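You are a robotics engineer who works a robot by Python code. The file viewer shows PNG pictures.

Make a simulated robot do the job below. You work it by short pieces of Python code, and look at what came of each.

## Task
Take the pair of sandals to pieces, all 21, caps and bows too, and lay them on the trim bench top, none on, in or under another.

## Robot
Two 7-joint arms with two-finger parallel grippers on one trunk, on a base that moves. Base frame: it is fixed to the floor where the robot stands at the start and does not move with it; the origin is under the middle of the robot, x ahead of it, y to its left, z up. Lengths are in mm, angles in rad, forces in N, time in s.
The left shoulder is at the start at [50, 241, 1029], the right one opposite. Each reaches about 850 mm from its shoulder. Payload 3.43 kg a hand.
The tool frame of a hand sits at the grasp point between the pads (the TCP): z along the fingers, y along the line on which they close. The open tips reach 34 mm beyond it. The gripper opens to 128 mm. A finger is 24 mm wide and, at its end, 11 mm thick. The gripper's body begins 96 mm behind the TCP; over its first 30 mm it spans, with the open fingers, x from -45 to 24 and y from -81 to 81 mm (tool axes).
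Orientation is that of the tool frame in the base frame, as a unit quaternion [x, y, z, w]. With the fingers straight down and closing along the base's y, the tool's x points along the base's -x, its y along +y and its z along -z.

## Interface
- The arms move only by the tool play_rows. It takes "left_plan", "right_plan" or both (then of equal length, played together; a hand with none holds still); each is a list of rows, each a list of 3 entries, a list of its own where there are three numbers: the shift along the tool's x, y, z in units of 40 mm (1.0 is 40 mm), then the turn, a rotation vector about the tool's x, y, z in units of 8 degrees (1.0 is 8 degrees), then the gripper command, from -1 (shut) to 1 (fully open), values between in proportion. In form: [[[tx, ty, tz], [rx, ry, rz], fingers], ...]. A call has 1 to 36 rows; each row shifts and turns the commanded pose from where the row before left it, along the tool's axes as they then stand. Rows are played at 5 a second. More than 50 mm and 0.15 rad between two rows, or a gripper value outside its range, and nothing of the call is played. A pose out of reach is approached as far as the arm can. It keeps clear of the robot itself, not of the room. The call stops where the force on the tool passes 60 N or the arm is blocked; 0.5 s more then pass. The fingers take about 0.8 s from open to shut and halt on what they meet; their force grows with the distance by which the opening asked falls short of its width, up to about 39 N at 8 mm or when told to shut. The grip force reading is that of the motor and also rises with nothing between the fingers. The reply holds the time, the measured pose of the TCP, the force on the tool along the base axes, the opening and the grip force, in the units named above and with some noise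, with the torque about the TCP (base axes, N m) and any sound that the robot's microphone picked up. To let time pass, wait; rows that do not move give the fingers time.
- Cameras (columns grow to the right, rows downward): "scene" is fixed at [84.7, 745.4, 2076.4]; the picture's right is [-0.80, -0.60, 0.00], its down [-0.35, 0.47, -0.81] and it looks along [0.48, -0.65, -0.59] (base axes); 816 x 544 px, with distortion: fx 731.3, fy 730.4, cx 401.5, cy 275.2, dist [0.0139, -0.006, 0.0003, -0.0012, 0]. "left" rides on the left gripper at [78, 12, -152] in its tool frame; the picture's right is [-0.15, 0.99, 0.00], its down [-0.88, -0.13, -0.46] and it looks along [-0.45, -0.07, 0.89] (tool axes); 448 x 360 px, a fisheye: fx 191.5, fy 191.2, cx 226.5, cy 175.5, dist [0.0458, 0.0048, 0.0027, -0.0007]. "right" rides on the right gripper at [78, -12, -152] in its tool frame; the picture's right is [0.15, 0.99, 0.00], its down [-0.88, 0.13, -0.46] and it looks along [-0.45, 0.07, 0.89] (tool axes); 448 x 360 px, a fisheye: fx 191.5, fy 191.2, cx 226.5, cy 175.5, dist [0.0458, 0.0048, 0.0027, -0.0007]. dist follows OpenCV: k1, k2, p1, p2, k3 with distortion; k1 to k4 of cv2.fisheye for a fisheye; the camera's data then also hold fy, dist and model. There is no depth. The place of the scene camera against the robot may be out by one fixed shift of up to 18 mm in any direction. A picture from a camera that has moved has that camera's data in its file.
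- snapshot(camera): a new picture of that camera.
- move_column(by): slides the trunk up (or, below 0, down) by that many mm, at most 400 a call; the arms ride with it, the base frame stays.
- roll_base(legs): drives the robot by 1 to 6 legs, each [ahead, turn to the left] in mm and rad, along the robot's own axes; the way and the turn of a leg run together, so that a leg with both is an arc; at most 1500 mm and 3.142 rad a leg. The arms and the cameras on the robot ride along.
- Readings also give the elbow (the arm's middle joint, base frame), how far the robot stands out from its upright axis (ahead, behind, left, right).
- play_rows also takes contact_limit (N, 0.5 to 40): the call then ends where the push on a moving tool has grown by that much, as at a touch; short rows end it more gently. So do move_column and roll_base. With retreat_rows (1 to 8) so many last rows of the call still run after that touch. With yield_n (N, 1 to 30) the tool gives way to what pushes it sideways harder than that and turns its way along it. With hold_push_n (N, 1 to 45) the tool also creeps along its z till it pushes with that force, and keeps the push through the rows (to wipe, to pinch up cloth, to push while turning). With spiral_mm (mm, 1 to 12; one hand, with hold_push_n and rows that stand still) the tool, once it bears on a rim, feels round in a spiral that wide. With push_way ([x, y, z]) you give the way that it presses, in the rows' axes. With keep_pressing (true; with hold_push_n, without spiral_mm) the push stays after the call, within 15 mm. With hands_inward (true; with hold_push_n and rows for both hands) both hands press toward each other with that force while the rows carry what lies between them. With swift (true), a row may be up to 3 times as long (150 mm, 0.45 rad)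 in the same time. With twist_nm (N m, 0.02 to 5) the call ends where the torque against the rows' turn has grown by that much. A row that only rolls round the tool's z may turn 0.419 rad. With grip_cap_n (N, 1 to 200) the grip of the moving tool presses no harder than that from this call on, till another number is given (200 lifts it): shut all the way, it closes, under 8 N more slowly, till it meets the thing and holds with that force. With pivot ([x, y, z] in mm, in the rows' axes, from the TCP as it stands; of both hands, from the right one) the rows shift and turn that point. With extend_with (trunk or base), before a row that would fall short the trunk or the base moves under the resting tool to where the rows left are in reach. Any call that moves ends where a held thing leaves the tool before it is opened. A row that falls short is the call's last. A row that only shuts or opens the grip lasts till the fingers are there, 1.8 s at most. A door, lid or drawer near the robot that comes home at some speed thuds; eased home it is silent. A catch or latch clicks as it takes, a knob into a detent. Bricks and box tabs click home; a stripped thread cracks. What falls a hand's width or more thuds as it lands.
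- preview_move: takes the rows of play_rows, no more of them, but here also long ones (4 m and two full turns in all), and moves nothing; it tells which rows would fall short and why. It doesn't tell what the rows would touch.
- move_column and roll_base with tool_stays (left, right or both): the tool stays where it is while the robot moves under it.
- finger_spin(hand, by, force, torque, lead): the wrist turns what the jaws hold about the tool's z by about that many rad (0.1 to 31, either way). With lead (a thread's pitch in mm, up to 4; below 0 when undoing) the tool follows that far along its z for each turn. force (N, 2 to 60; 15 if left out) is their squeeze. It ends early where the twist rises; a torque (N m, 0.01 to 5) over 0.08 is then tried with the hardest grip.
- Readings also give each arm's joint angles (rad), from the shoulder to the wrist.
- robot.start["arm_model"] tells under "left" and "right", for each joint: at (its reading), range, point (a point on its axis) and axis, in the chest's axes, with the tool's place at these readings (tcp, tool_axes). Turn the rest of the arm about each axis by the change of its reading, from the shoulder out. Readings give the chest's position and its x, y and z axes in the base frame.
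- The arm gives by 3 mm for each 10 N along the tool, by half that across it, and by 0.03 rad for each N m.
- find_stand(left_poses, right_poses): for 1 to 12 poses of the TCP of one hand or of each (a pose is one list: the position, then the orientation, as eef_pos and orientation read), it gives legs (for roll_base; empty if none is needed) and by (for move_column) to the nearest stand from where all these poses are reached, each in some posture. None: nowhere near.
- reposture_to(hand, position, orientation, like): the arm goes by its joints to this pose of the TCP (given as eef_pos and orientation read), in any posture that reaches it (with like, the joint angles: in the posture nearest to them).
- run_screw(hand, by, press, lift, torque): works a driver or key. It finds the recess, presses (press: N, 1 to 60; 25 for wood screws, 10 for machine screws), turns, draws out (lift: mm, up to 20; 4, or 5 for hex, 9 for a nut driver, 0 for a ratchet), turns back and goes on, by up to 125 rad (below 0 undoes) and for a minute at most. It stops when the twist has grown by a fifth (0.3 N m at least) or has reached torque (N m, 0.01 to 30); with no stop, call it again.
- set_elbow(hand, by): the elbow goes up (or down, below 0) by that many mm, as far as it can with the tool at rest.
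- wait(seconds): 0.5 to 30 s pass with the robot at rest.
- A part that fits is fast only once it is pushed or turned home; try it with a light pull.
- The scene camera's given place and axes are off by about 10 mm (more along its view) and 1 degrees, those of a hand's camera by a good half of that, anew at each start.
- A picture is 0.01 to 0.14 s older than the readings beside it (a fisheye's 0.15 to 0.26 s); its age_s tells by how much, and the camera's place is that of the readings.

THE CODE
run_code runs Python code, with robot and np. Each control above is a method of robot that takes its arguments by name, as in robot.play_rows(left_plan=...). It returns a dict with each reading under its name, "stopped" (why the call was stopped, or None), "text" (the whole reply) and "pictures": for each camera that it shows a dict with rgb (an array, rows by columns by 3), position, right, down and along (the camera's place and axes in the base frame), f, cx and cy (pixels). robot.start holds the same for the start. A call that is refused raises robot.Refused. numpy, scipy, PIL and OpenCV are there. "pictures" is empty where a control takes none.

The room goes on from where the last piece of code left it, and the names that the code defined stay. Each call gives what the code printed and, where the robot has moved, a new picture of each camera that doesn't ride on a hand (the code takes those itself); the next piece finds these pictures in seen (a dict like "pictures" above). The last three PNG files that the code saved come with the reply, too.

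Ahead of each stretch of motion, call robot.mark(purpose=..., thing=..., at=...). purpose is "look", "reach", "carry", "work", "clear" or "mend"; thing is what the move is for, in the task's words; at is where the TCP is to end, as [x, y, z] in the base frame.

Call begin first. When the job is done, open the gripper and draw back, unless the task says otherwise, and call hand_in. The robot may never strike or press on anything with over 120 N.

Request:
begin()

```text
The code runs in /workdir/runs/start0.
time_s: 0.0
left_eef_pos: [431.9, 82.6, 1169.0]
left_orientation: [0.0, 1.0, -0.001, 0.0]
left_contact_force: [0.4, -0.2, 0.7]
left_torque: [0.01, 0.01, 0.01]
left_finger_gap: 127.8
left_grasp_force: 0.0
left_joint angles: [2.452, 0.176, -1.792, 0.967, -0.803, 2.011, -2.274]
left_elbow: [246.3, 278.9, 1263.9]
right_eef_pos: [374.9, -232.1, 1156.4]
right_orientation: [0.002, 1.0, 0.0, 0.0]
right_contact_force: [0.2, -0.3, 0.1]
right_torque: [0.03, -0.02, -0.01]
right_finger_gap: 127.9
right_grasp_force: 0.0
right_joint angles: [-0.342, 2.56, 0.948, 1.429, 2.485, -1.909, 0.682]
right_elbow: [151.5, -397.4, 1276.7]
trunk travel left (down, up): [-200.0, 201.0]
robot x, y, heading: [-1.1, 0.3, 0.0]
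stands out: [480.0, 280.0, 346.0, 473.0]
chest position: [0.7, 0.1, 1028.1]
chest axes: [[1.0, 0.0, 0.0], [0.0, 1.0, 0.0], [0.0, 0.0, 1.0]]
at 0 s; pictures: scene
```

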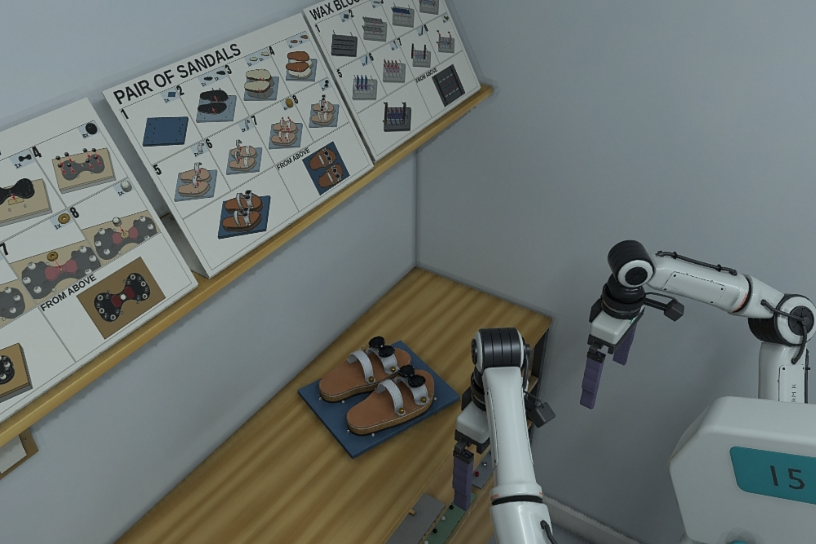

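```python
import cv2, os
from PIL import Image
print(robot.start.keys())
sc=robot.start['pictures']['scene']
print({k:v for k,v in sc.items() if k!='rgb'})
def save(name,arr): Image.fromarray(arr).save(name)
def crop(img,x0,y0,x1,y1,s,name):
    c=img[y0:y1,x0:x1]; c=cv2.resize(c,None,fx=s,fy=s,interpolation=cv2.INTER_CUBIC); save(name,c); return c
crop(sc['rgb'],90,0,390,290,4,'card.png')
crop(sc['rgb'],280,310,480,470,6,'sand.png')
L=robot.snapshot(camera='left'); R=robot.snapshot(camera='right')
print(L.keys()); 
l=L['pictures']['left']; r=R['pictures']['right']
print({k:v for k,v in l.items() if k!='rgb'})
print({k:v for k,v in r.items() if k!='rgb'})
save('hands.png',cv2.resize(np.hstack([l['rgb'],r['rgb']]),None,fx=2,fy=2,interpolation=cv2.INTER_CUBIC))
print(robot.start['arm_model'])
```

```text
dict_keys(['stopped', 'text', 'time_s', 'left_eef_pos', 'left_orientation', 'left_contact_force', 'left_torque', 'left_finger_gap', 'left_grasp_force', 'left_joint angles', 'left_elbow', 'right_eef_pos', 'right_orientation', 'right_contact_force', 'right_torque', 'right_finger_gap', 'right_grasp_force', 'right_joint angles', 'right_elbow', 'trunk travel left (down, up)', 'robot x, y, heading', 'stands out', 'chest position', 'chest axes', 'pictures', 'arm_model'])
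{'position': array([  84.7,  745.4, 2076.4]), 'right': array([-0.8027, -0.5964,  0.    ]), 'down': array([-0.3519,  0.4736, -0.8074]), 'along': array([ 0.4815, -0.6481, -0.5901]), 'f': 731.3, 'cx': 401.5, 'cy': 275.2, 'fy': 730.4, 'dist': array([ 0.0139, -0.006 ,  0.0003, -0.0012,  0.    ]), 'model': 'radial', 'age_s': 0.071}
dict_keys(['stopped', 'text', 'taken', 'pictures'])
{'position': array([ 355. ,   94.2, 1320.7]), 'right': array([1.464e-01, 9.892e-01, 3.000e-04]), 'down': array([ 0.8808, -0.1305,  0.4552]), 'along': array([ 0.4503, -0.0664, -0.8904]), 'f': 191.5, 'cx': 226.5, 'cy': 175.5, 'fy': 191.2, 'dist': array([ 0.0458,  0.0048,  0.0027, -0.0007]), 'model': 'fisheye', 'age_s': 0.203}
{'position': array([ 294.2, -243.6, 1308.7]), 'right': array([-1.451e-01,  9.894e-01,  8.000e-04]), 'down': array([0.8803, 0.1287, 0.4566]), 'along': array([ 0.4517,  0.0669, -0.8897]), 'f': 191.5, 'cx': 226.5, 'cy': 175.5, 'fy': 191.2, 'dist': array([ 0.0458,  0.0048,  0.0027, -0.0007]), 'model': 'fisheye', 'age_s': 0.239}
{'left': {'at': [2.45201, 0.17715, -1.79263, 0.96674, -0.80198, 2.00992, -2.27416], 'range': [[-1.15192, 2.96706], [-0.40143, 2.56563], [-2.56563, 2.56563], [0.03491, 2.51327], [-2.86234, 2.86234], [-2.00713, 2.00713], [-3.00197, 3.00197]], 'point': [[50.0, 176.7, 0.0], [50.0, 241.1, 0.0], [108.2, 257.5, 70.6], [249.7, 276.6, 235.3], [313.0, 224.1, 288.7], [432.5, 83.3, 375.5], [432.5, 83.3, 320.5]], 'axis': [[0.0, -1.0, 0.0], [-0.7715, 0.0, 0.6362], [-0.6262, -0.1762, -0.7595], [0.728, 0.2165, -0.6505], [-0.5854, 0.6903, -0.4253], [0.7627, 0.6468, 0.0], [-0.0001, 0.0001, 1.0]], 'slides': [False, False, False, False, False, False, False], 'tcp': [432.5, 83.3, 139.5], 'tool_axes': [[-1.0, 0.0, -0.0001], [0.0, 1.0, -0.0001], [0.0001, -0.0001, -1.0]]}, 'right':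 {'at': [-0.34208, 2.55987, 0.94702, 1.4289, 2.48587, -1.90974, 0.68242], 'range': [[-1.15192, 2.96706], [-0.40143, 2.56563], [-2.56563, 2.56563], [0.03491, 2.51327], [-2.86234, 2.86234], [-2.00713, 2.00713], [-3.00197, 3.00197]], 'point': [[50.0, -176.8, 0.0], [50.0, -241.2, 0.0], [76.1, -292.2, 73.2], [150.9, -397.9, 248.5], [224.8, -353.7, 295.4], [374.2, -232.6, 363.4], [374.2, -232.6, 308.4]], 'axis': [[0.0, -1.0, 0.0], [-0.942, 0.0, 0.3355], [0.2804, -0.5494, 0.7871], [-0.657, 0.488, 0.5746], [0.7324, 0.5938, 0.3332], [0.6296, -0.7769, 0.0003], [0.0007, 0.0002, -1.0]], 'slides': [False, False, False, False, False, False, False], 'tcp': [374.4, -232.5, 127.4], 'tool_axes': [[-1.0, 0.0013, -0.0007], [0.0013, 1.0, 0.0002], [0.0007, 0.0002, -1.0]]}}
at 0 s; pictures: card.png, sand.png, hands.png
```

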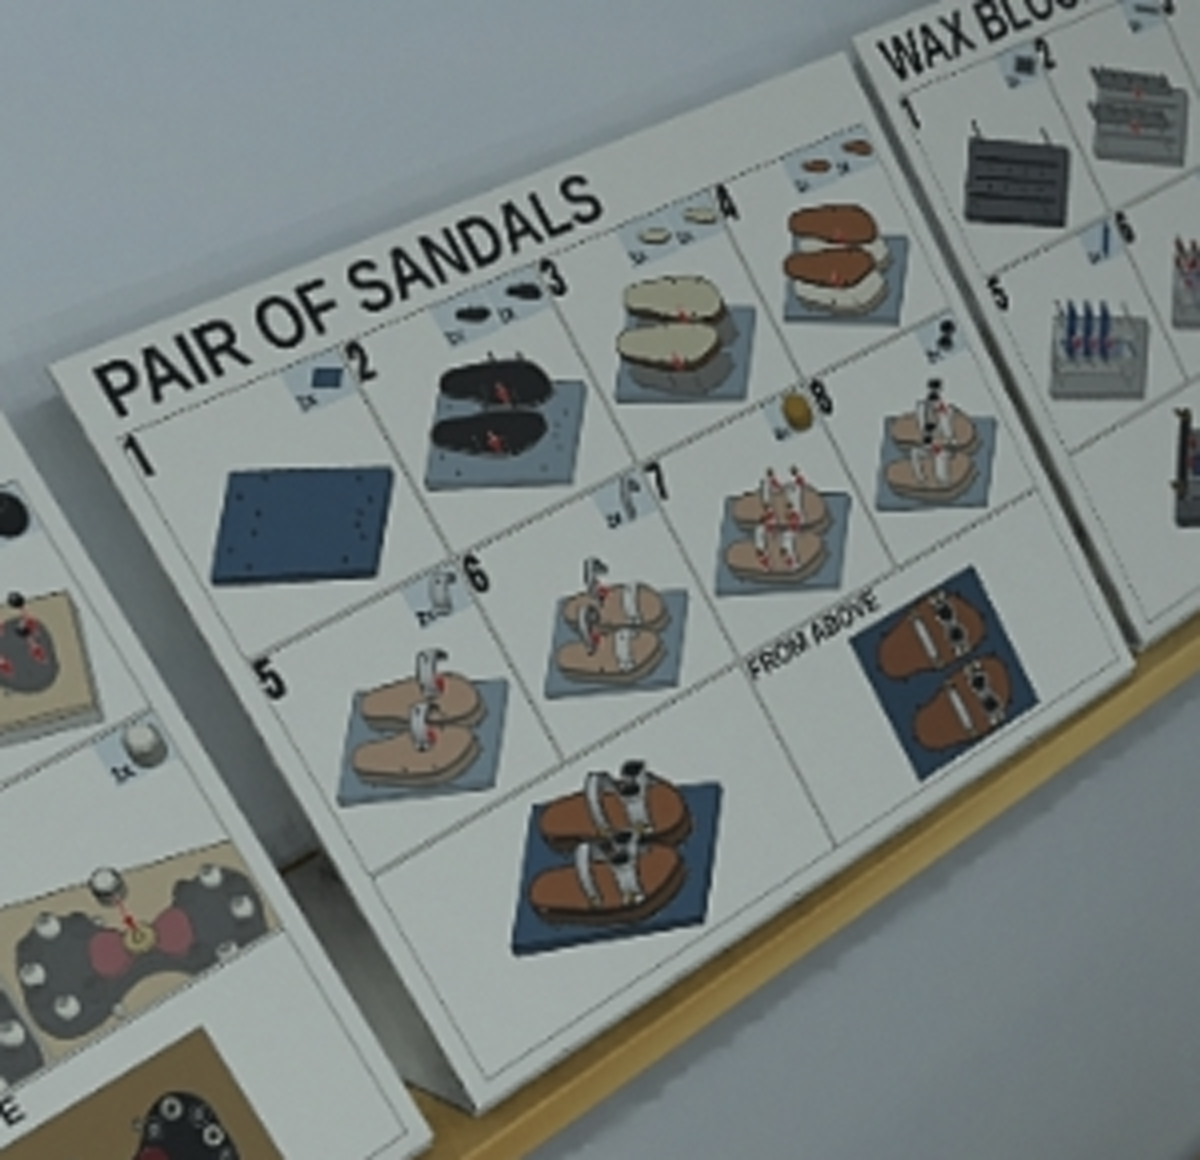

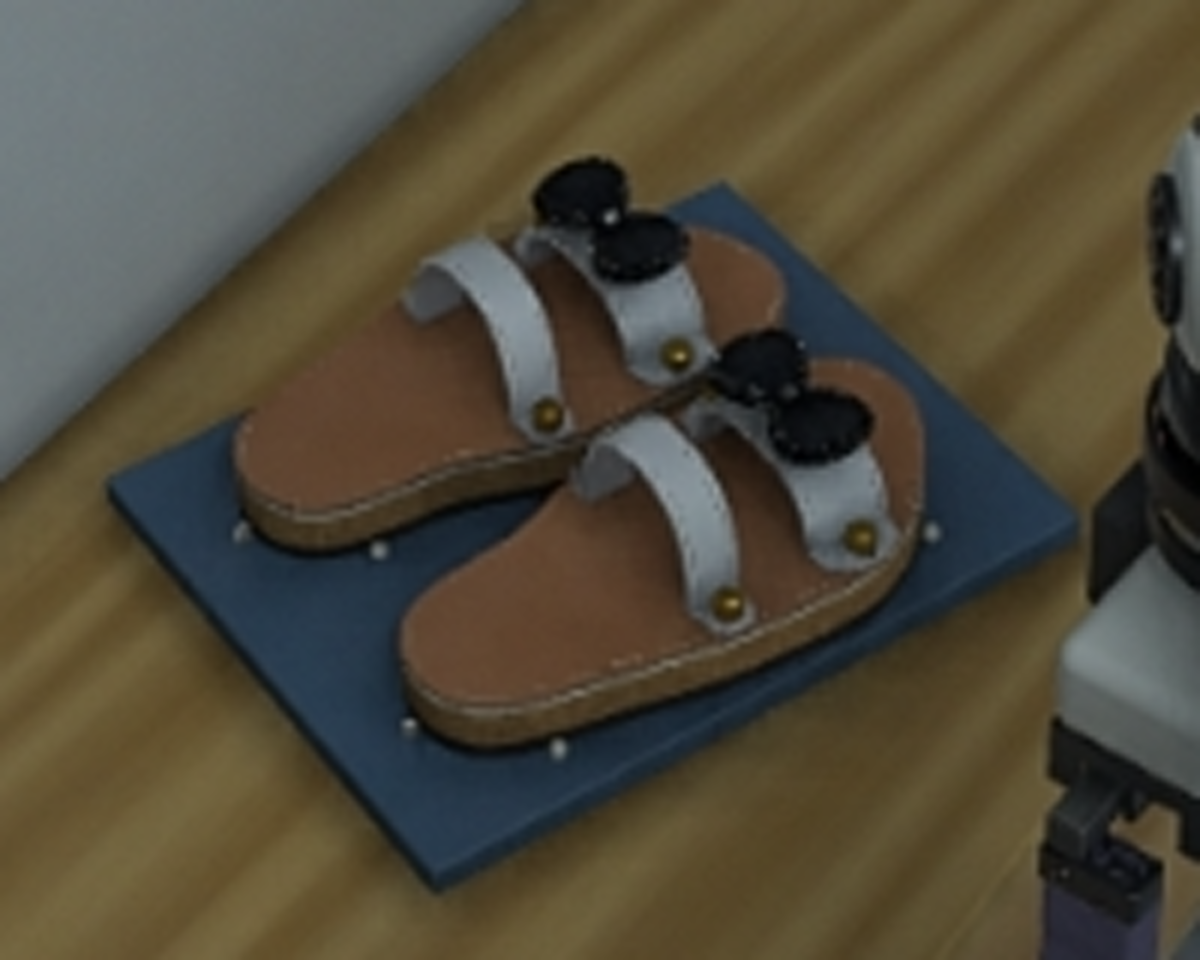

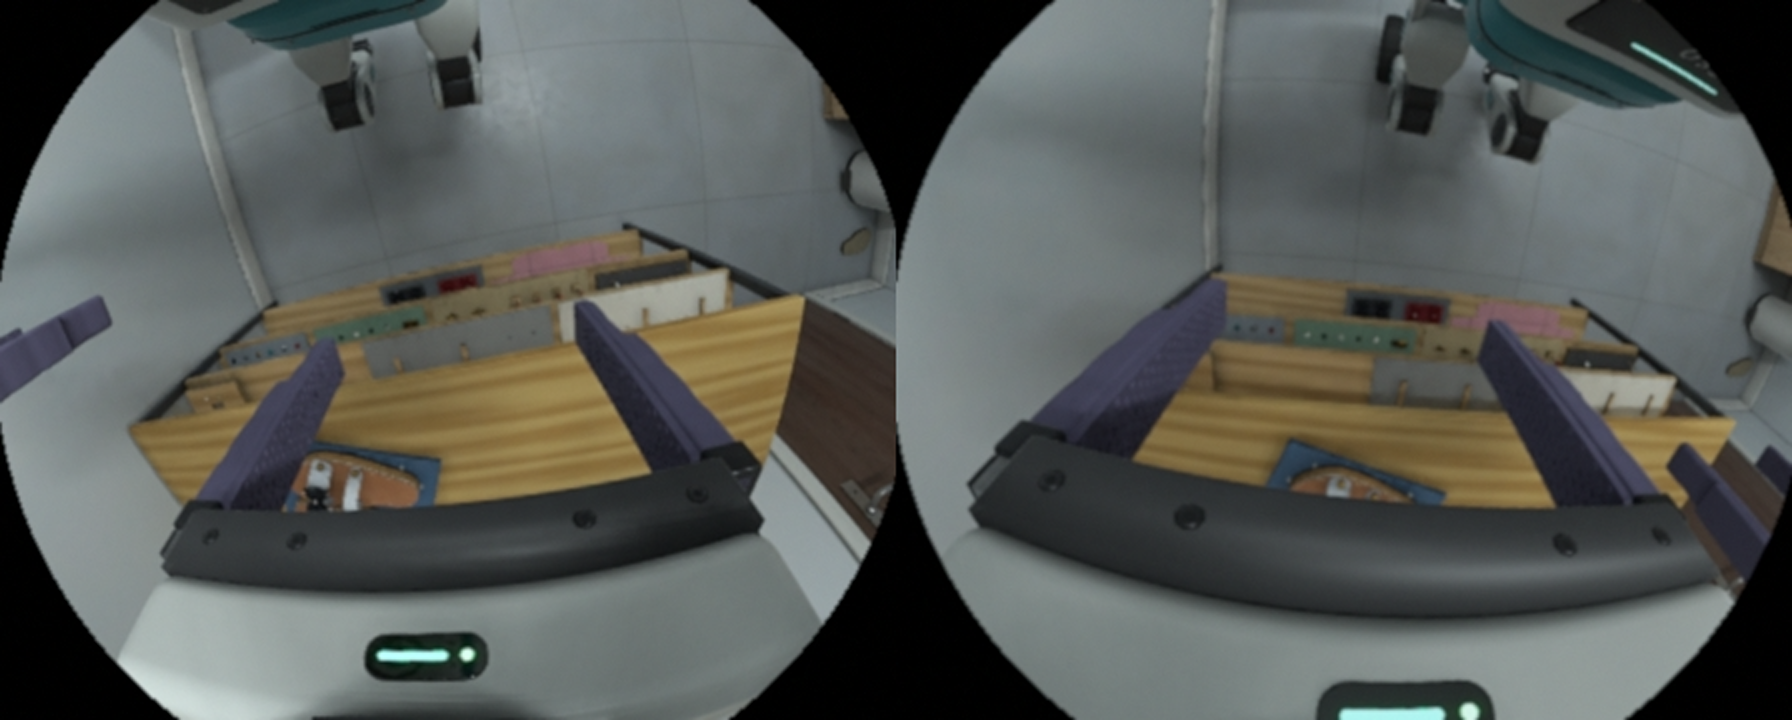

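```python
from scipy.spatial.transform import Rotation as Rot
def ray(p,u,v):
    K=np.array([[p['f'],0,p['cx']],[0,p['fy'],p['cy']],[0,0,1]])
    pt=np.array([[[u,v]]],float)
    if p['model']=='fisheye':
        x=(u-p['cx'])/p['f']; y=(v-p['cy'])/p['fy']; td=np.hypot(x,y); t=td; k=p['dist']
        for _ in range(20):
            f=t*(1+k[0]*t**2+k[1]*t**4+k[2]*t**6+k[3]*t**8)-td
            df=1+3*k[0]*t**2+5*k[1]*t**4+7*k[2]*t**6+9*k[3]*t**8
            t-=f/df
        s=np.sin(t)/max(td,1e-9); d=np.array([x*s,y*s,np.cos(t)])
    else:
        x,y=cv2.undistortPoints(pt,K,np.array(p['dist']))[0,0]; d=np.array([x,y,1.])
    d=d[0]*p['right']+d[1]*p['down']+d[2]*p['along']
    return np.array(p['position'],float),d/np.linalg.norm(d)
def proj(p,X):
    X=np.atleast_2d(np.array(X,float))-p['position']
    c=np.stack([X@p['right'],X@p['down'],X@p['along']],1)
    k=p['dist']
    if p['model']=='fisheye':
        r=np.hypot(c[:,0],c[:,1]); t=np.arctan2(r,c[:,2]); td=t*(1+k[0]*t**2+k[1]*t**4+k[2]*t**6+k[3]*t**8)
        s=td/np.maximum(r,1e-9); x=c[:,0]*s; y=c[:,1]*s
    else:
        x=c[:,0]/c[:,2]; y=c[:,1]/c[:,2]; r2=x*x+y*y; g=1+k[0]*r2+k[1]*r2*r2+k[4]*r2**3
        x,y=x*g+2*k[2]*x*y+k[3]*(r2+2*x*x), y*g+k[2]*(r2+2*y*y)+2*k[3]*x*y
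    return np.stack([x*p['f']+p['cx'],y*p['fy']+p['cy']],1)
def onz(p,u,v,z):
    o,d=ray(p,u,v); return o+d*(z-o[2])/d[2]
def tri(*obs):
    A=np.zeros((3,3));b=np.zeros(3);rs=[]
    for p,u,v in obs:
        o,d=ray(p,u,v); M=np.eye(3)-np.outer(d,d); A+=M;b+=M@o; rs.append((o,M))
    X=np.linalg.solve(A,b); return X,[round(float(np.linalg.norm(M@(X-o))),1) for o,M in rs]
np.set_printoptions(precision=1,suppress=True)
l0,r0,sc0=l,r,sc
print('bench FR',tri((sc,552,318),(l,65.5,213)))
print('plate FL',tri((sc,353,456),(l,220,229.5),(r,274,246)))
print('plate FR',tri((sc,460,395),(r,196.5,220)))
crop(l['rgb'],120,200,240,270,10,'a.png'); crop(r['rgb'],170,200,290,270,10,'b.png')
```

```text
bench FR (array([ 724.8, -799.9,  735.7]), [24.2, 24.2])
plate FL (array([772.4,  -0.7, 864.3]), [7.6, 12.1, 6.2])
plate FR (array([ 678.7, -278.9,  875.4]), [3.7, 3.7])
at 0 s; pictures: a.png, b.png
```

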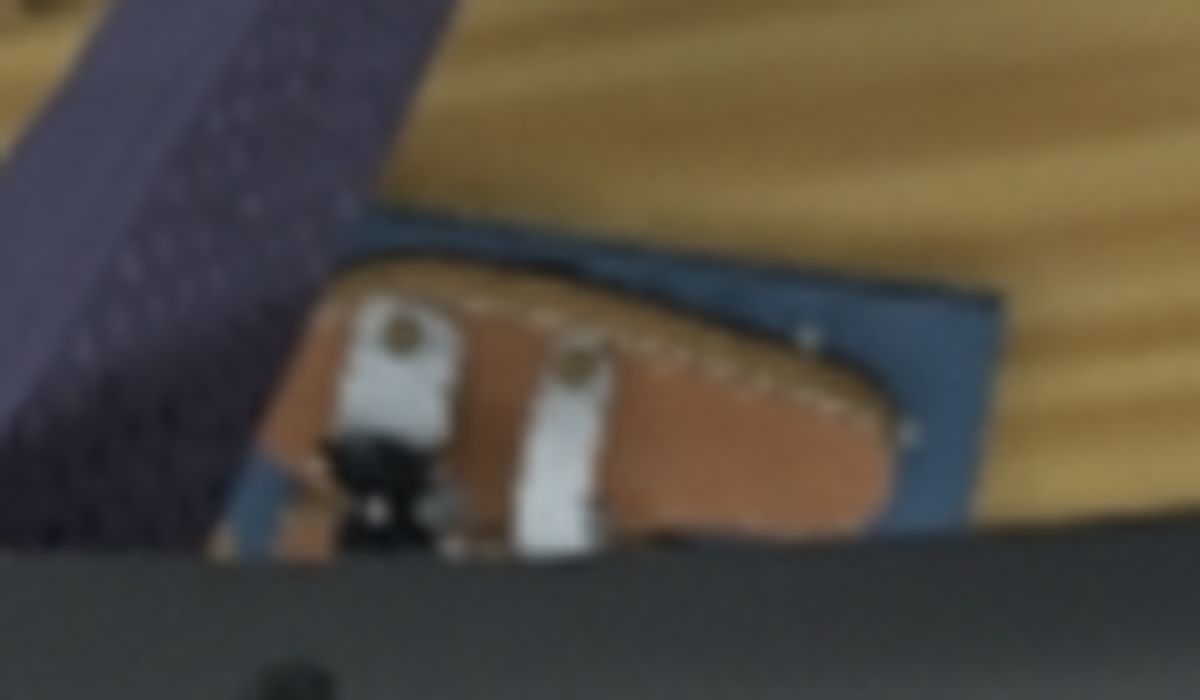

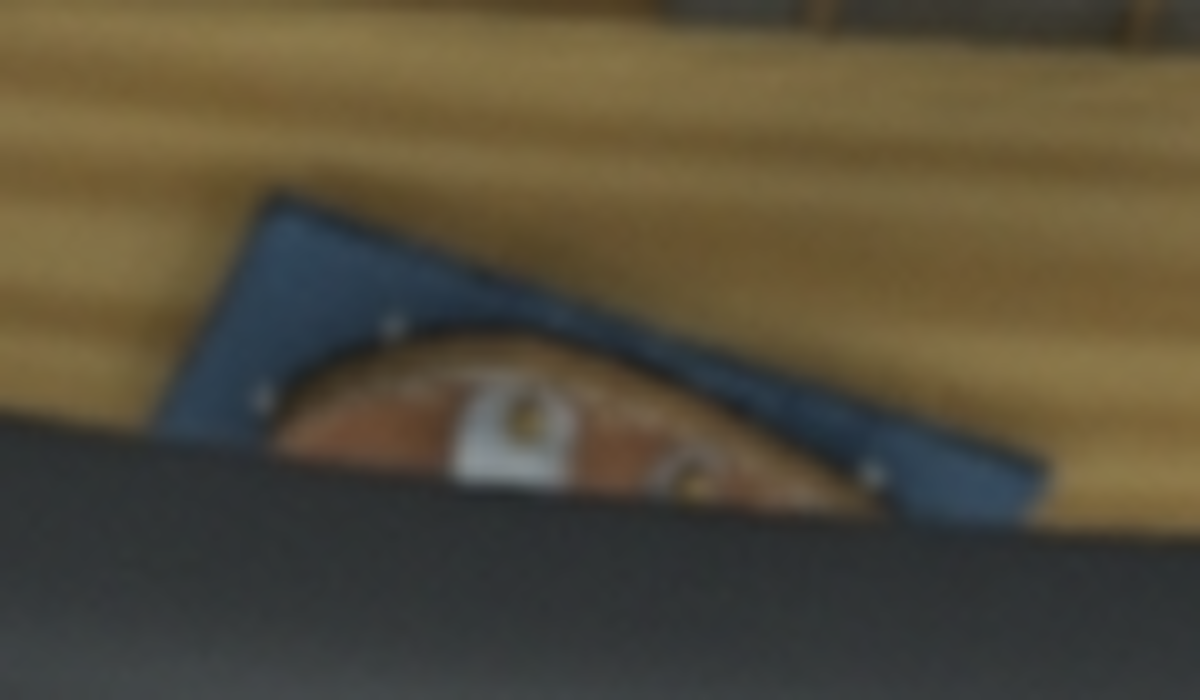

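```python
Z=860
for n,(u,v) in dict(FR=(552,318),BR=(418,266),backedge=(120,540),back2=(280,393),pFL=(353,456),pFR=(460,395),pBR=(401,340),pBL=(298,390)).items():
    print(n,onz(sc,u,v,Z if n[0]!='p' else 870))
print('left cam FR',onz(l,65.5,213,Z),'FL',onz(l,402.5,148,Z),'Lside',onz(l,381,245,Z),'Rside',onz(l,92,251,Z))
print('right cam FL',onz(r,419,210,Z),'edge',onz(r,140,197,Z),onz(r,280,203,Z))
for nm,ob in dict(cap1=[(sc,280+860/6,310+537/6),(l,160,233.3),(r,222.5,241.7)],cap2=[(sc,280+729/6,310+603/6),(l,177.5,236.4),(r,239,248.5)],pin=[(sc,280+558/6,310+747/6),(l,200.7,233.4),(r,257.2,247)],pin2=[(sc,280+408/6,310+727/6),(l,210.8,243.3)],pin3=[(sc,280+932/6,310+532/6),(r,209.5,232.3)],bow=[(sc,280+789/6,310+392/6),(l,157.6,250.8)]).items():
    print(nm,tri(*ob))
print(tri((l,160,233.3),(r,222.5,241.7)),tri((l,200.7,233.4),(r,257.2,247)),tri((l,402.5,148),(r,419,210)))
crop(sc['rgb'],340,250,600,544,4,'a.png')
g=np.clip((l['rgb']/255.)**0.8*255,0,255).astype(np.uint8)
crop(g,40,80,448,280,4,'b.png')
crop(r['rgb'],100,100,448,280,4,'c.png')
```

```text
FR [ 649.  -672.7  860. ]
BR [1066.  -654.7  860. ]
backedge [998.1 402.  860. ]
back2 [1027.2  -53.4  860. ]
pFL [768.5  -5.5 870. ]
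pFR [ 685.1 -286.8  870. ]
pBR [ 906.6 -358.9  870. ]
pBL [993.  -78.3 870. ]
left cam FR [ 659.7 -594.6  860. ] FL [572.2 647.8 860. ] Lside [1049.1  712.   860. ] Rside [ 873. -585.  860.]
right cam FL [568.3 648.6 860. ] edge [ 631.1 -455.5  860. ] [589.2 -41.3 860. ]
cap1 (array([ 730.7, -187.3,  902. ]), [11.7, 16.0, 5.6])
cap2 (array([ 748. , -131.8,  905.3]), [10.3, 14.8, 5.7])
pin (array([770.5, -63.8, 875. ]), [8.4, 13.0, 6.0])
pin2 (array([793.3, -21.7, 909.5]), [3.7, 3.7])
pin3 (array([ 717.4, -235.1,  878.5]), [1.9, 1.9])
bow (array([ 738.3, -165.2,  982.9]), [9.5, 9.5])
(array([ 759.3, -188.9,  874.2]), [2.7, 2.7]) (array([797.3, -59.5, 849. ]), [1.9, 1.9]) (array([569.1, 645.1, 862.1]), [1.9, 1.9])
at 0 s; pictures: a.png, b.png, c.png
```

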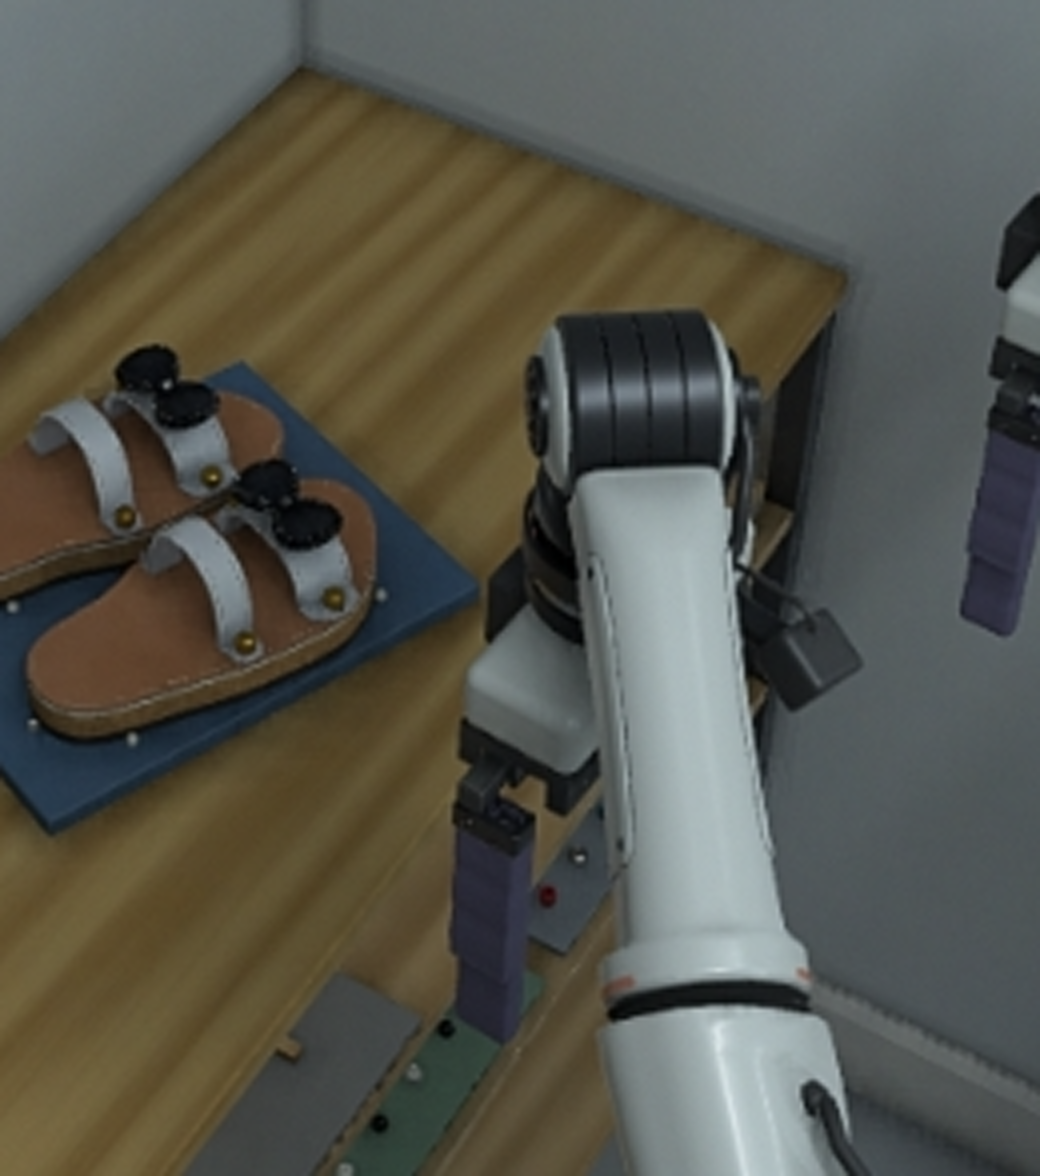

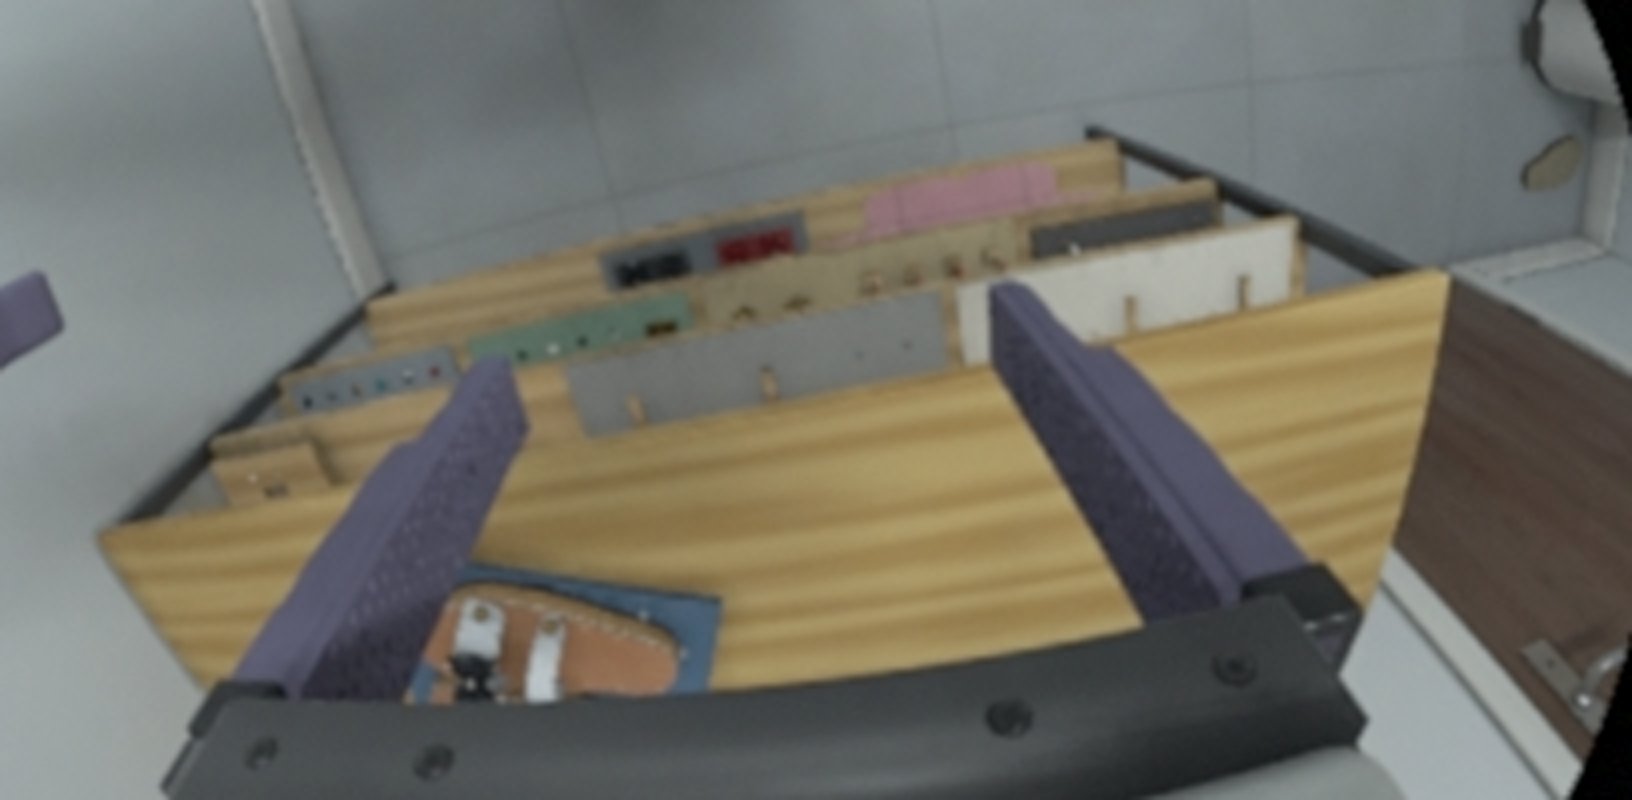

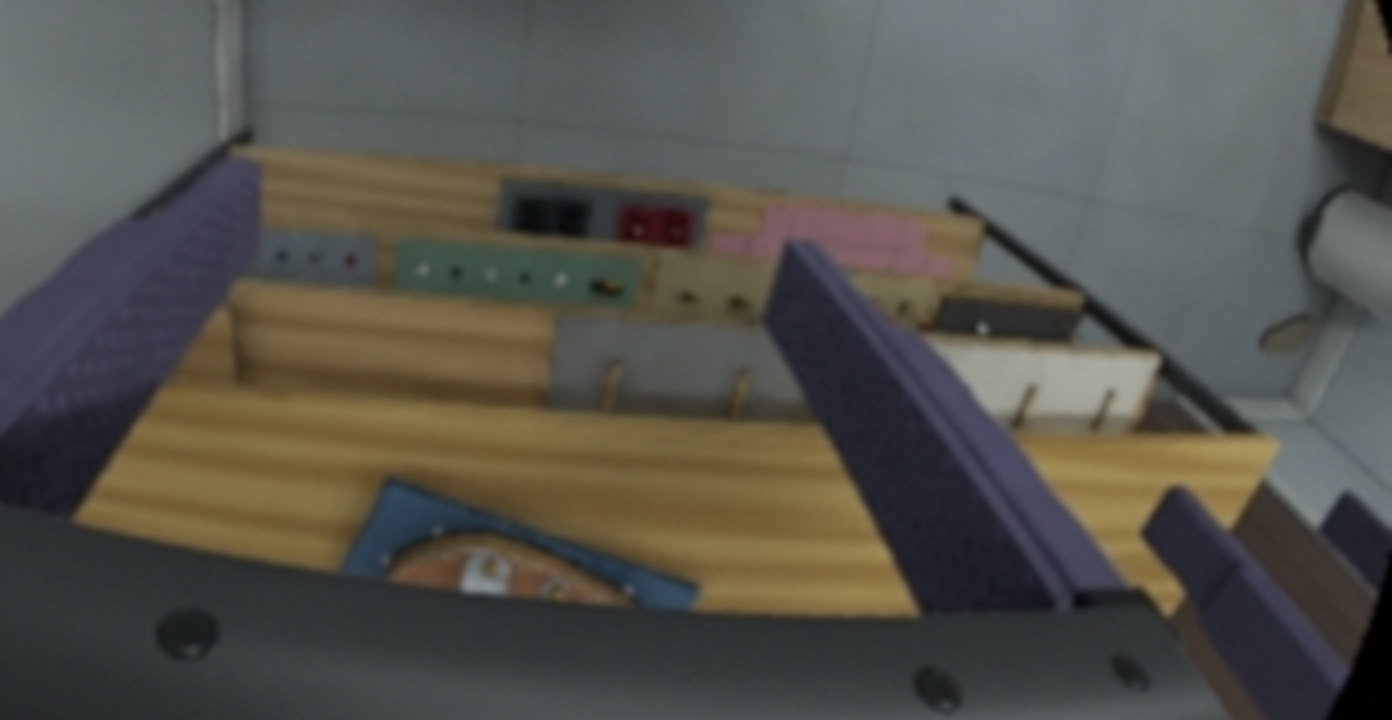

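```python
def avgsnap(cam,n=6):
    ps=[robot.snapshot(camera=cam)['pictures'][cam] for _ in range(n)]
    p=dict(ps[-1]); p['rgb']=np.clip(np.mean([q['rgb'].astype(float) for q in ps],0)+.5,0,255).astype(np.uint8)
    for k in ['position','right','down','along']: p[k]=np.mean([q[k] for q in ps],0)
    return p
def gam(im,g=0.7): return np.clip((im/255.)**g*255,0,255).astype(np.uint8)
sc0=avgsnap('scene',10); l0=avgsnap('left'); r0=avgsnap('right')
print('wheels',tri((l0,173,63),(r0,258,66)),tri((l0,229,53),(r0,313,80)))
print(onz(l0,173,63,0),onz(l0,229,53,0),onz(r0,258,66,0),onz(r0,313,80,0))
print('legs',onz(l0,313,112.5,0),onz(r0,338,151,0),onz(l0,137,152,0),onz(r0,161,134,0))
print('wall base R',onz(l0,110,80,0),onz(l0,133,150,0),onz(r0,161,60,0),onz(r0,161,130,0))
crop(gam(sc0['rgb']),230,40,350,160,9,'a.png')
crop(gam(sc0['rgb']),140,80,280,245,7,'b.png')
crop(gam(sc0['rgb']),310,325,445,445,9,'c.png')
```

```text
wheels (array([ 204.8, -122.3,  436.4]), [11.6, 11.6]) (array([211.2, 125.7, 465.9]), [12.1, 12.1])
[ 148.2 -230.4    0. ] [151.6 140.9   0. ] [142.6 -59.5   0. ] [146.5 333.    0. ]
legs [610.2 685.1   0. ] [612.  703.5   0. ] [ 717.4 -663.    -0. ] [ 693.4 -661.8    0. ]
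wall base R [ 134.6 -721.     0. ] [ 695.1 -692.     0. ] [ 176.6 -694.2    0. ] [ 663.5 -662.6    0. ]
at 0 s; pictures: a.png, b.png, c.png
```

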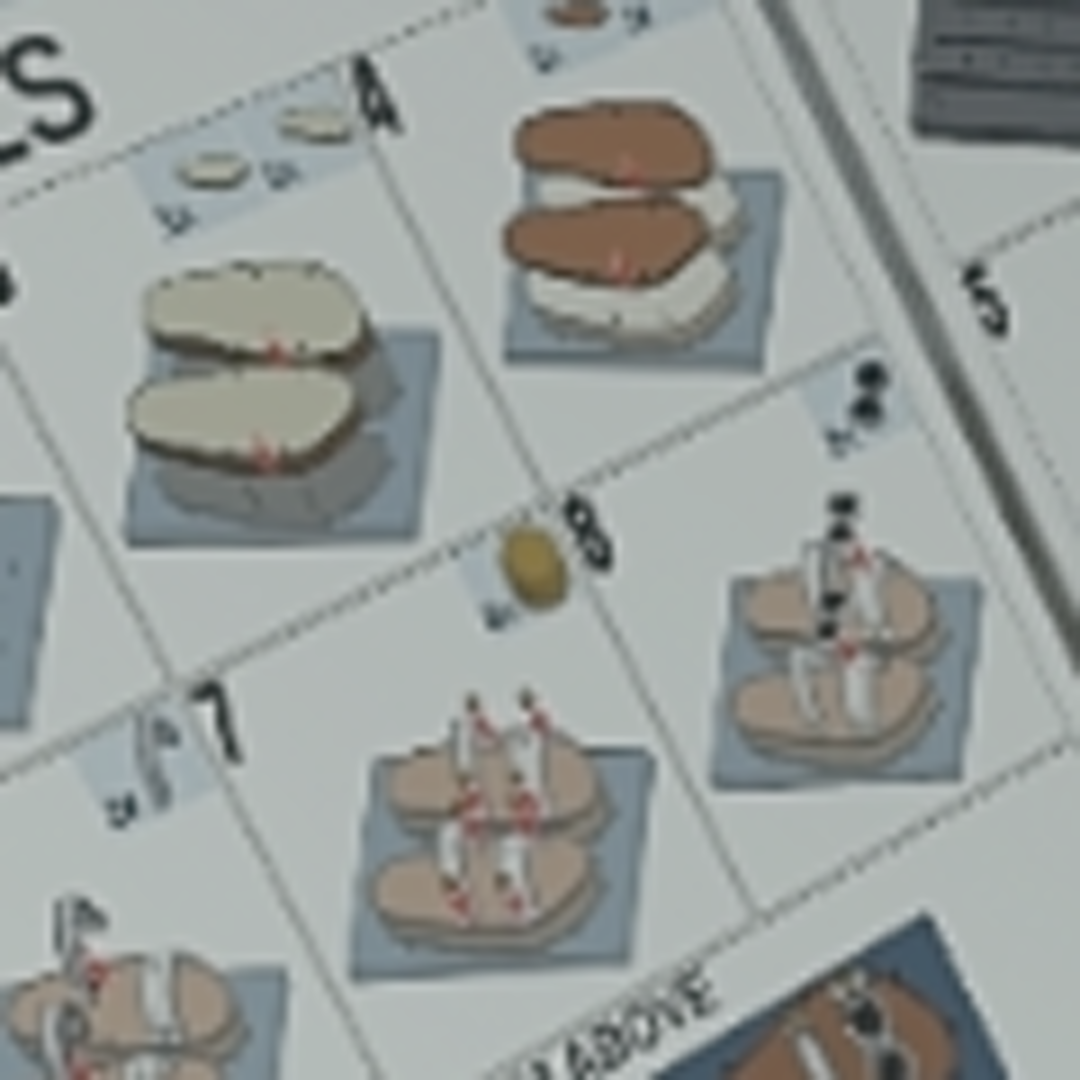

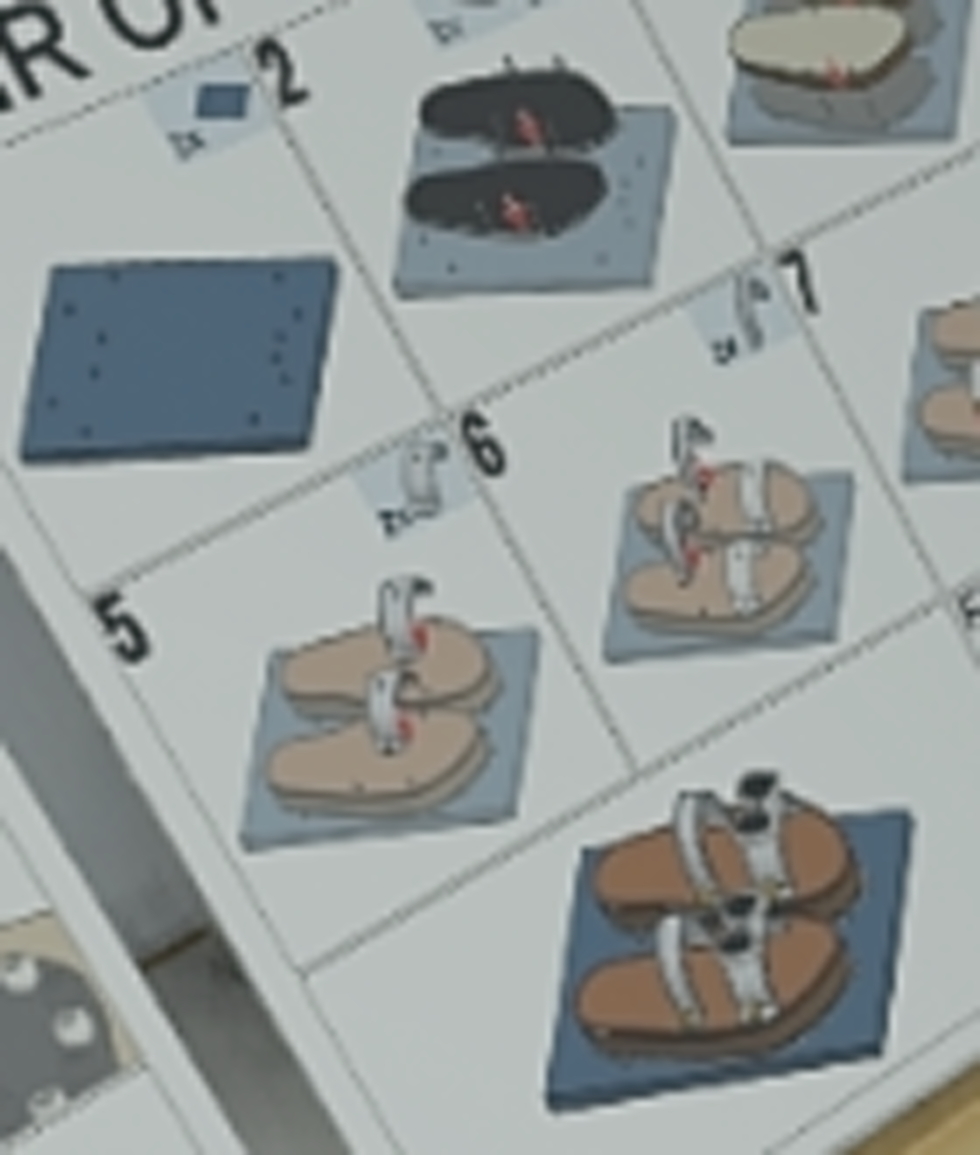

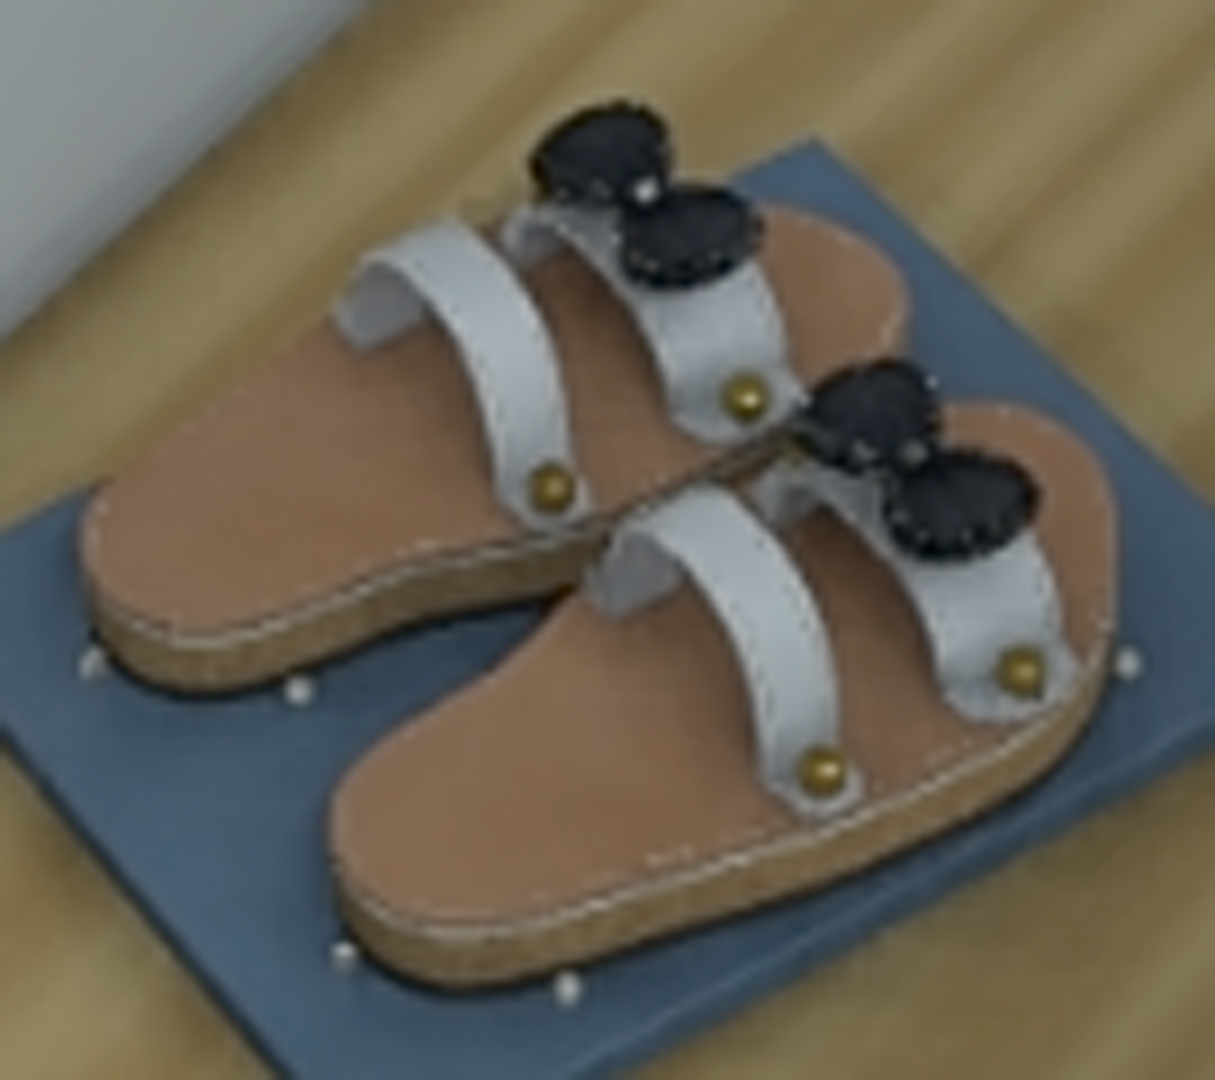

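```python
crop(gam(l0['rgb']),70,0,300,120,6,'a.png')
crop(gam(r0['rgb']),200,0,430,120,6,'b.png')
print(robot.find_stand(right_poses=[[950,-230,930,0,1,0,0],[730,-190,900,0,1,0,0],[800,-520,890,0,1,0,0]]))
print(robot.find_stand(right_poses=[[950,-230,930,0,1,0,0],[730,-190,900,0,1,0,0],[800,-520,890,0,1,0,0]],left_poses=[[900,-120,930,0,1,0,0],[900,400,900,0,1,0,0]]))
```

```text
{'stopped': None, 'text': 'legs: [[300.0, 0.0], [0.0, 0.524]]\nby: 100.0', 'legs': [[300.0, 0.0], [0.0, 0.524]], 'by': 100.0, 'pictures': {}}
{'stopped': None, 'text': 'legs: None\nby: None', 'legs': None, 'by': None, 'pictures': {}}
at 0 s; pictures: scene, a.png, b.png
```

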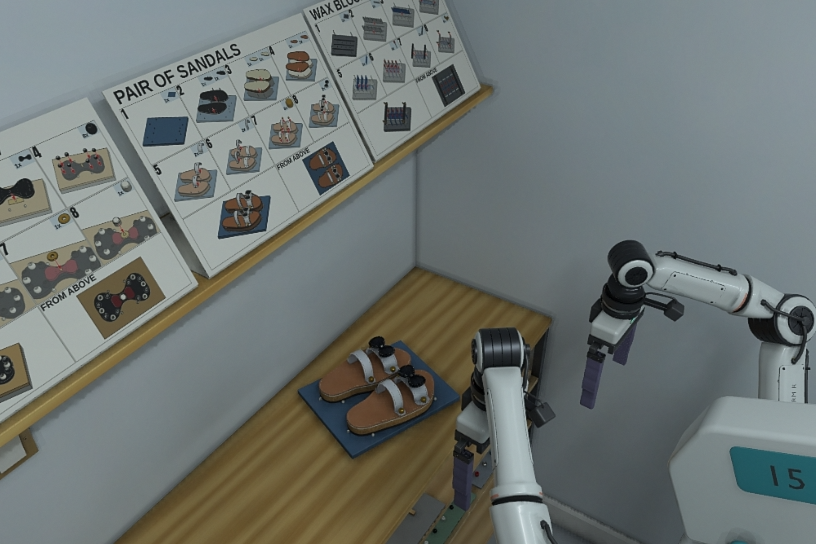

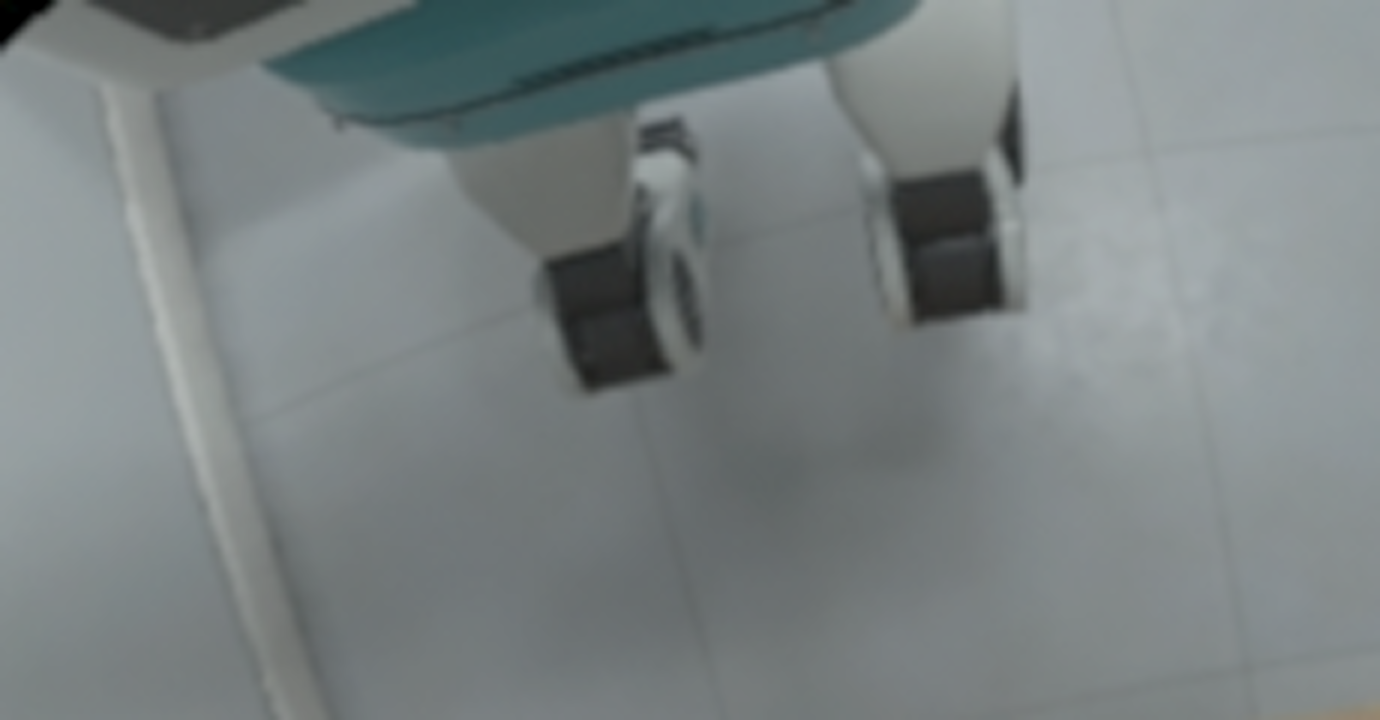

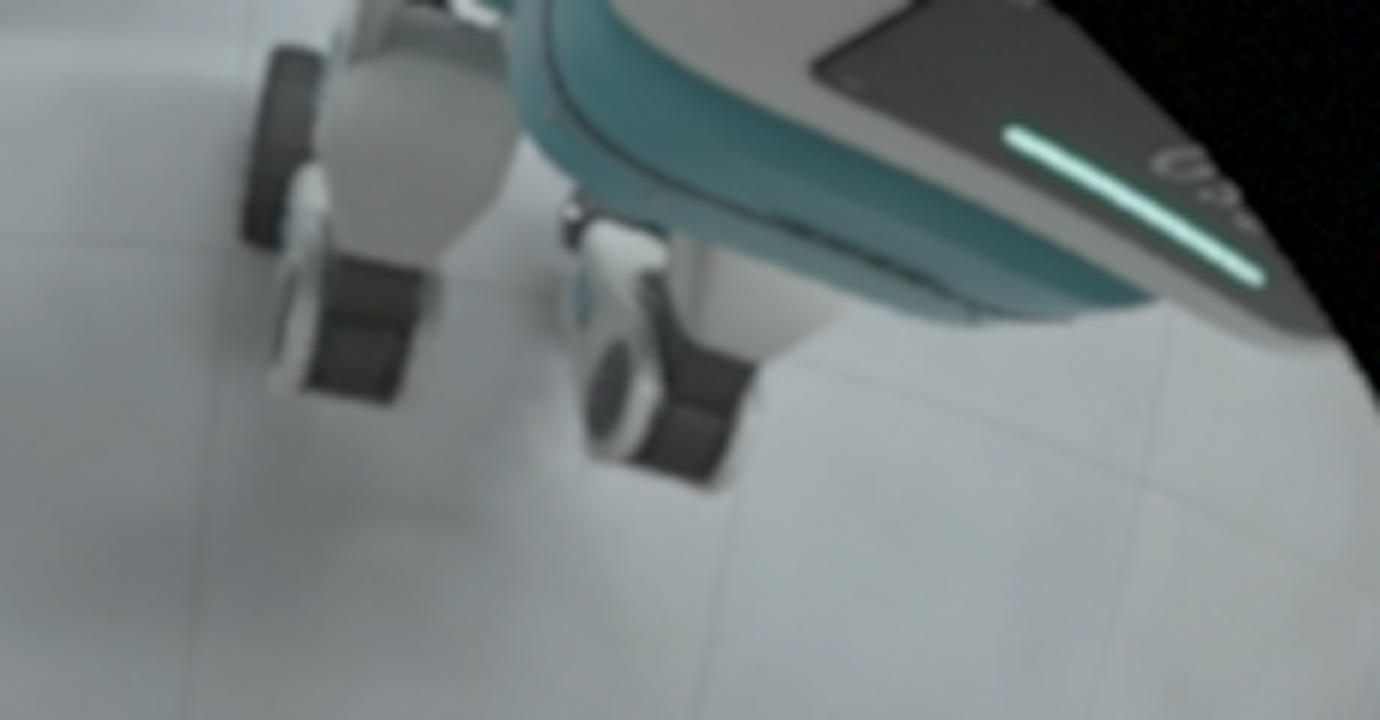

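```python
o,d=ray(sc0,492,88)
for y in (-500,-560,-620,-660,-700): print(y,o+d*(y-o[1])/d[1])
for z in (1300,1350,1400,1450,1500):
    print(z,onz(sc0,492,88,z),onz(sc0,210,277,z),onz(sc0,0,432,z))
crop(gam(sc0['rgb']),380,0,560,200,5,'a.png')
crop(gam(sc0['rgb']),0,180,260,500,3,'b.png')
AM=robot.start['arm_model']
def fk(h,q):
    m=AM[h]; R=np.eye(3); t=np.zeros(3); pts=[]
    for i in range(7):
        p=np.array(m['point'][i]); a=np.array(m['axis'][i]); a=a/np.linalg.norm(a)
        pts.append(R@p+t)
        Ri=Rot.from_rotvec(a*(q[i]-m['at'][i])).as_matrix()
        t=R@(p-Ri@p)+t; R=R@Ri
    return R@np.array(m['tcp'])+t, R@np.array(m['tool_axes']).T, pts
m=AM['right']; P=np.array(m['point'])
print(np.linalg.norm(P[3]-P[1]),np.linalg.norm(P[5]-P[3]),np.linalg.norm(P[5]-P[1]))
for q4 in (0.035,0.3,0.5,0.8,1.0,2.5):
    q=np.array(m['at']); q[3]=q4; pts=fk('right',q)[2]; print(q4,np.linalg.norm(pts[5]-pts[1]))
```

```text
-500 [ 782.2 -500.  1510.3]
-560 [ 815.8 -560.  1483.1]
-620 [ 849.5 -620.  1455.8]
-660 [ 871.9 -660.  1437.6]
-700 [ 894.3 -700.  1419.4]
1300 [1041.4 -962.7 1300. ] [ 990.1  101.5 1300. ] [ 944.6  519.7 1300. ]
1350 [ 979.8 -852.7 1350. ] [ 931.8  142.9 1350. ] [ 889.2  534.2 1350. ]
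1400 [ 918.2 -742.7 1400. ] [ 873.5  184.4 1400. ] [ 833.8  548.8 1400. ]
1450 [ 856.6 -632.7 1450. ] [ 815.2  225.9 1450. ] [ 778.4  563.3 1450. ]
1500 [ 795.  -522.7 1500. ] [ 756.9  267.3 1500. ] [ 723.1  577.8 1500. ]
310.62509557342594 300.647617652294 487.0720275277569
0.035 610.5670814528779
0.3 609.0953762403731
0.5 600.9077899270759
0.8 577.4140323988967
1.0 554.5050344008968
2.5 230.52269413457674
at 0 s; pictures: a.png, b.png
```

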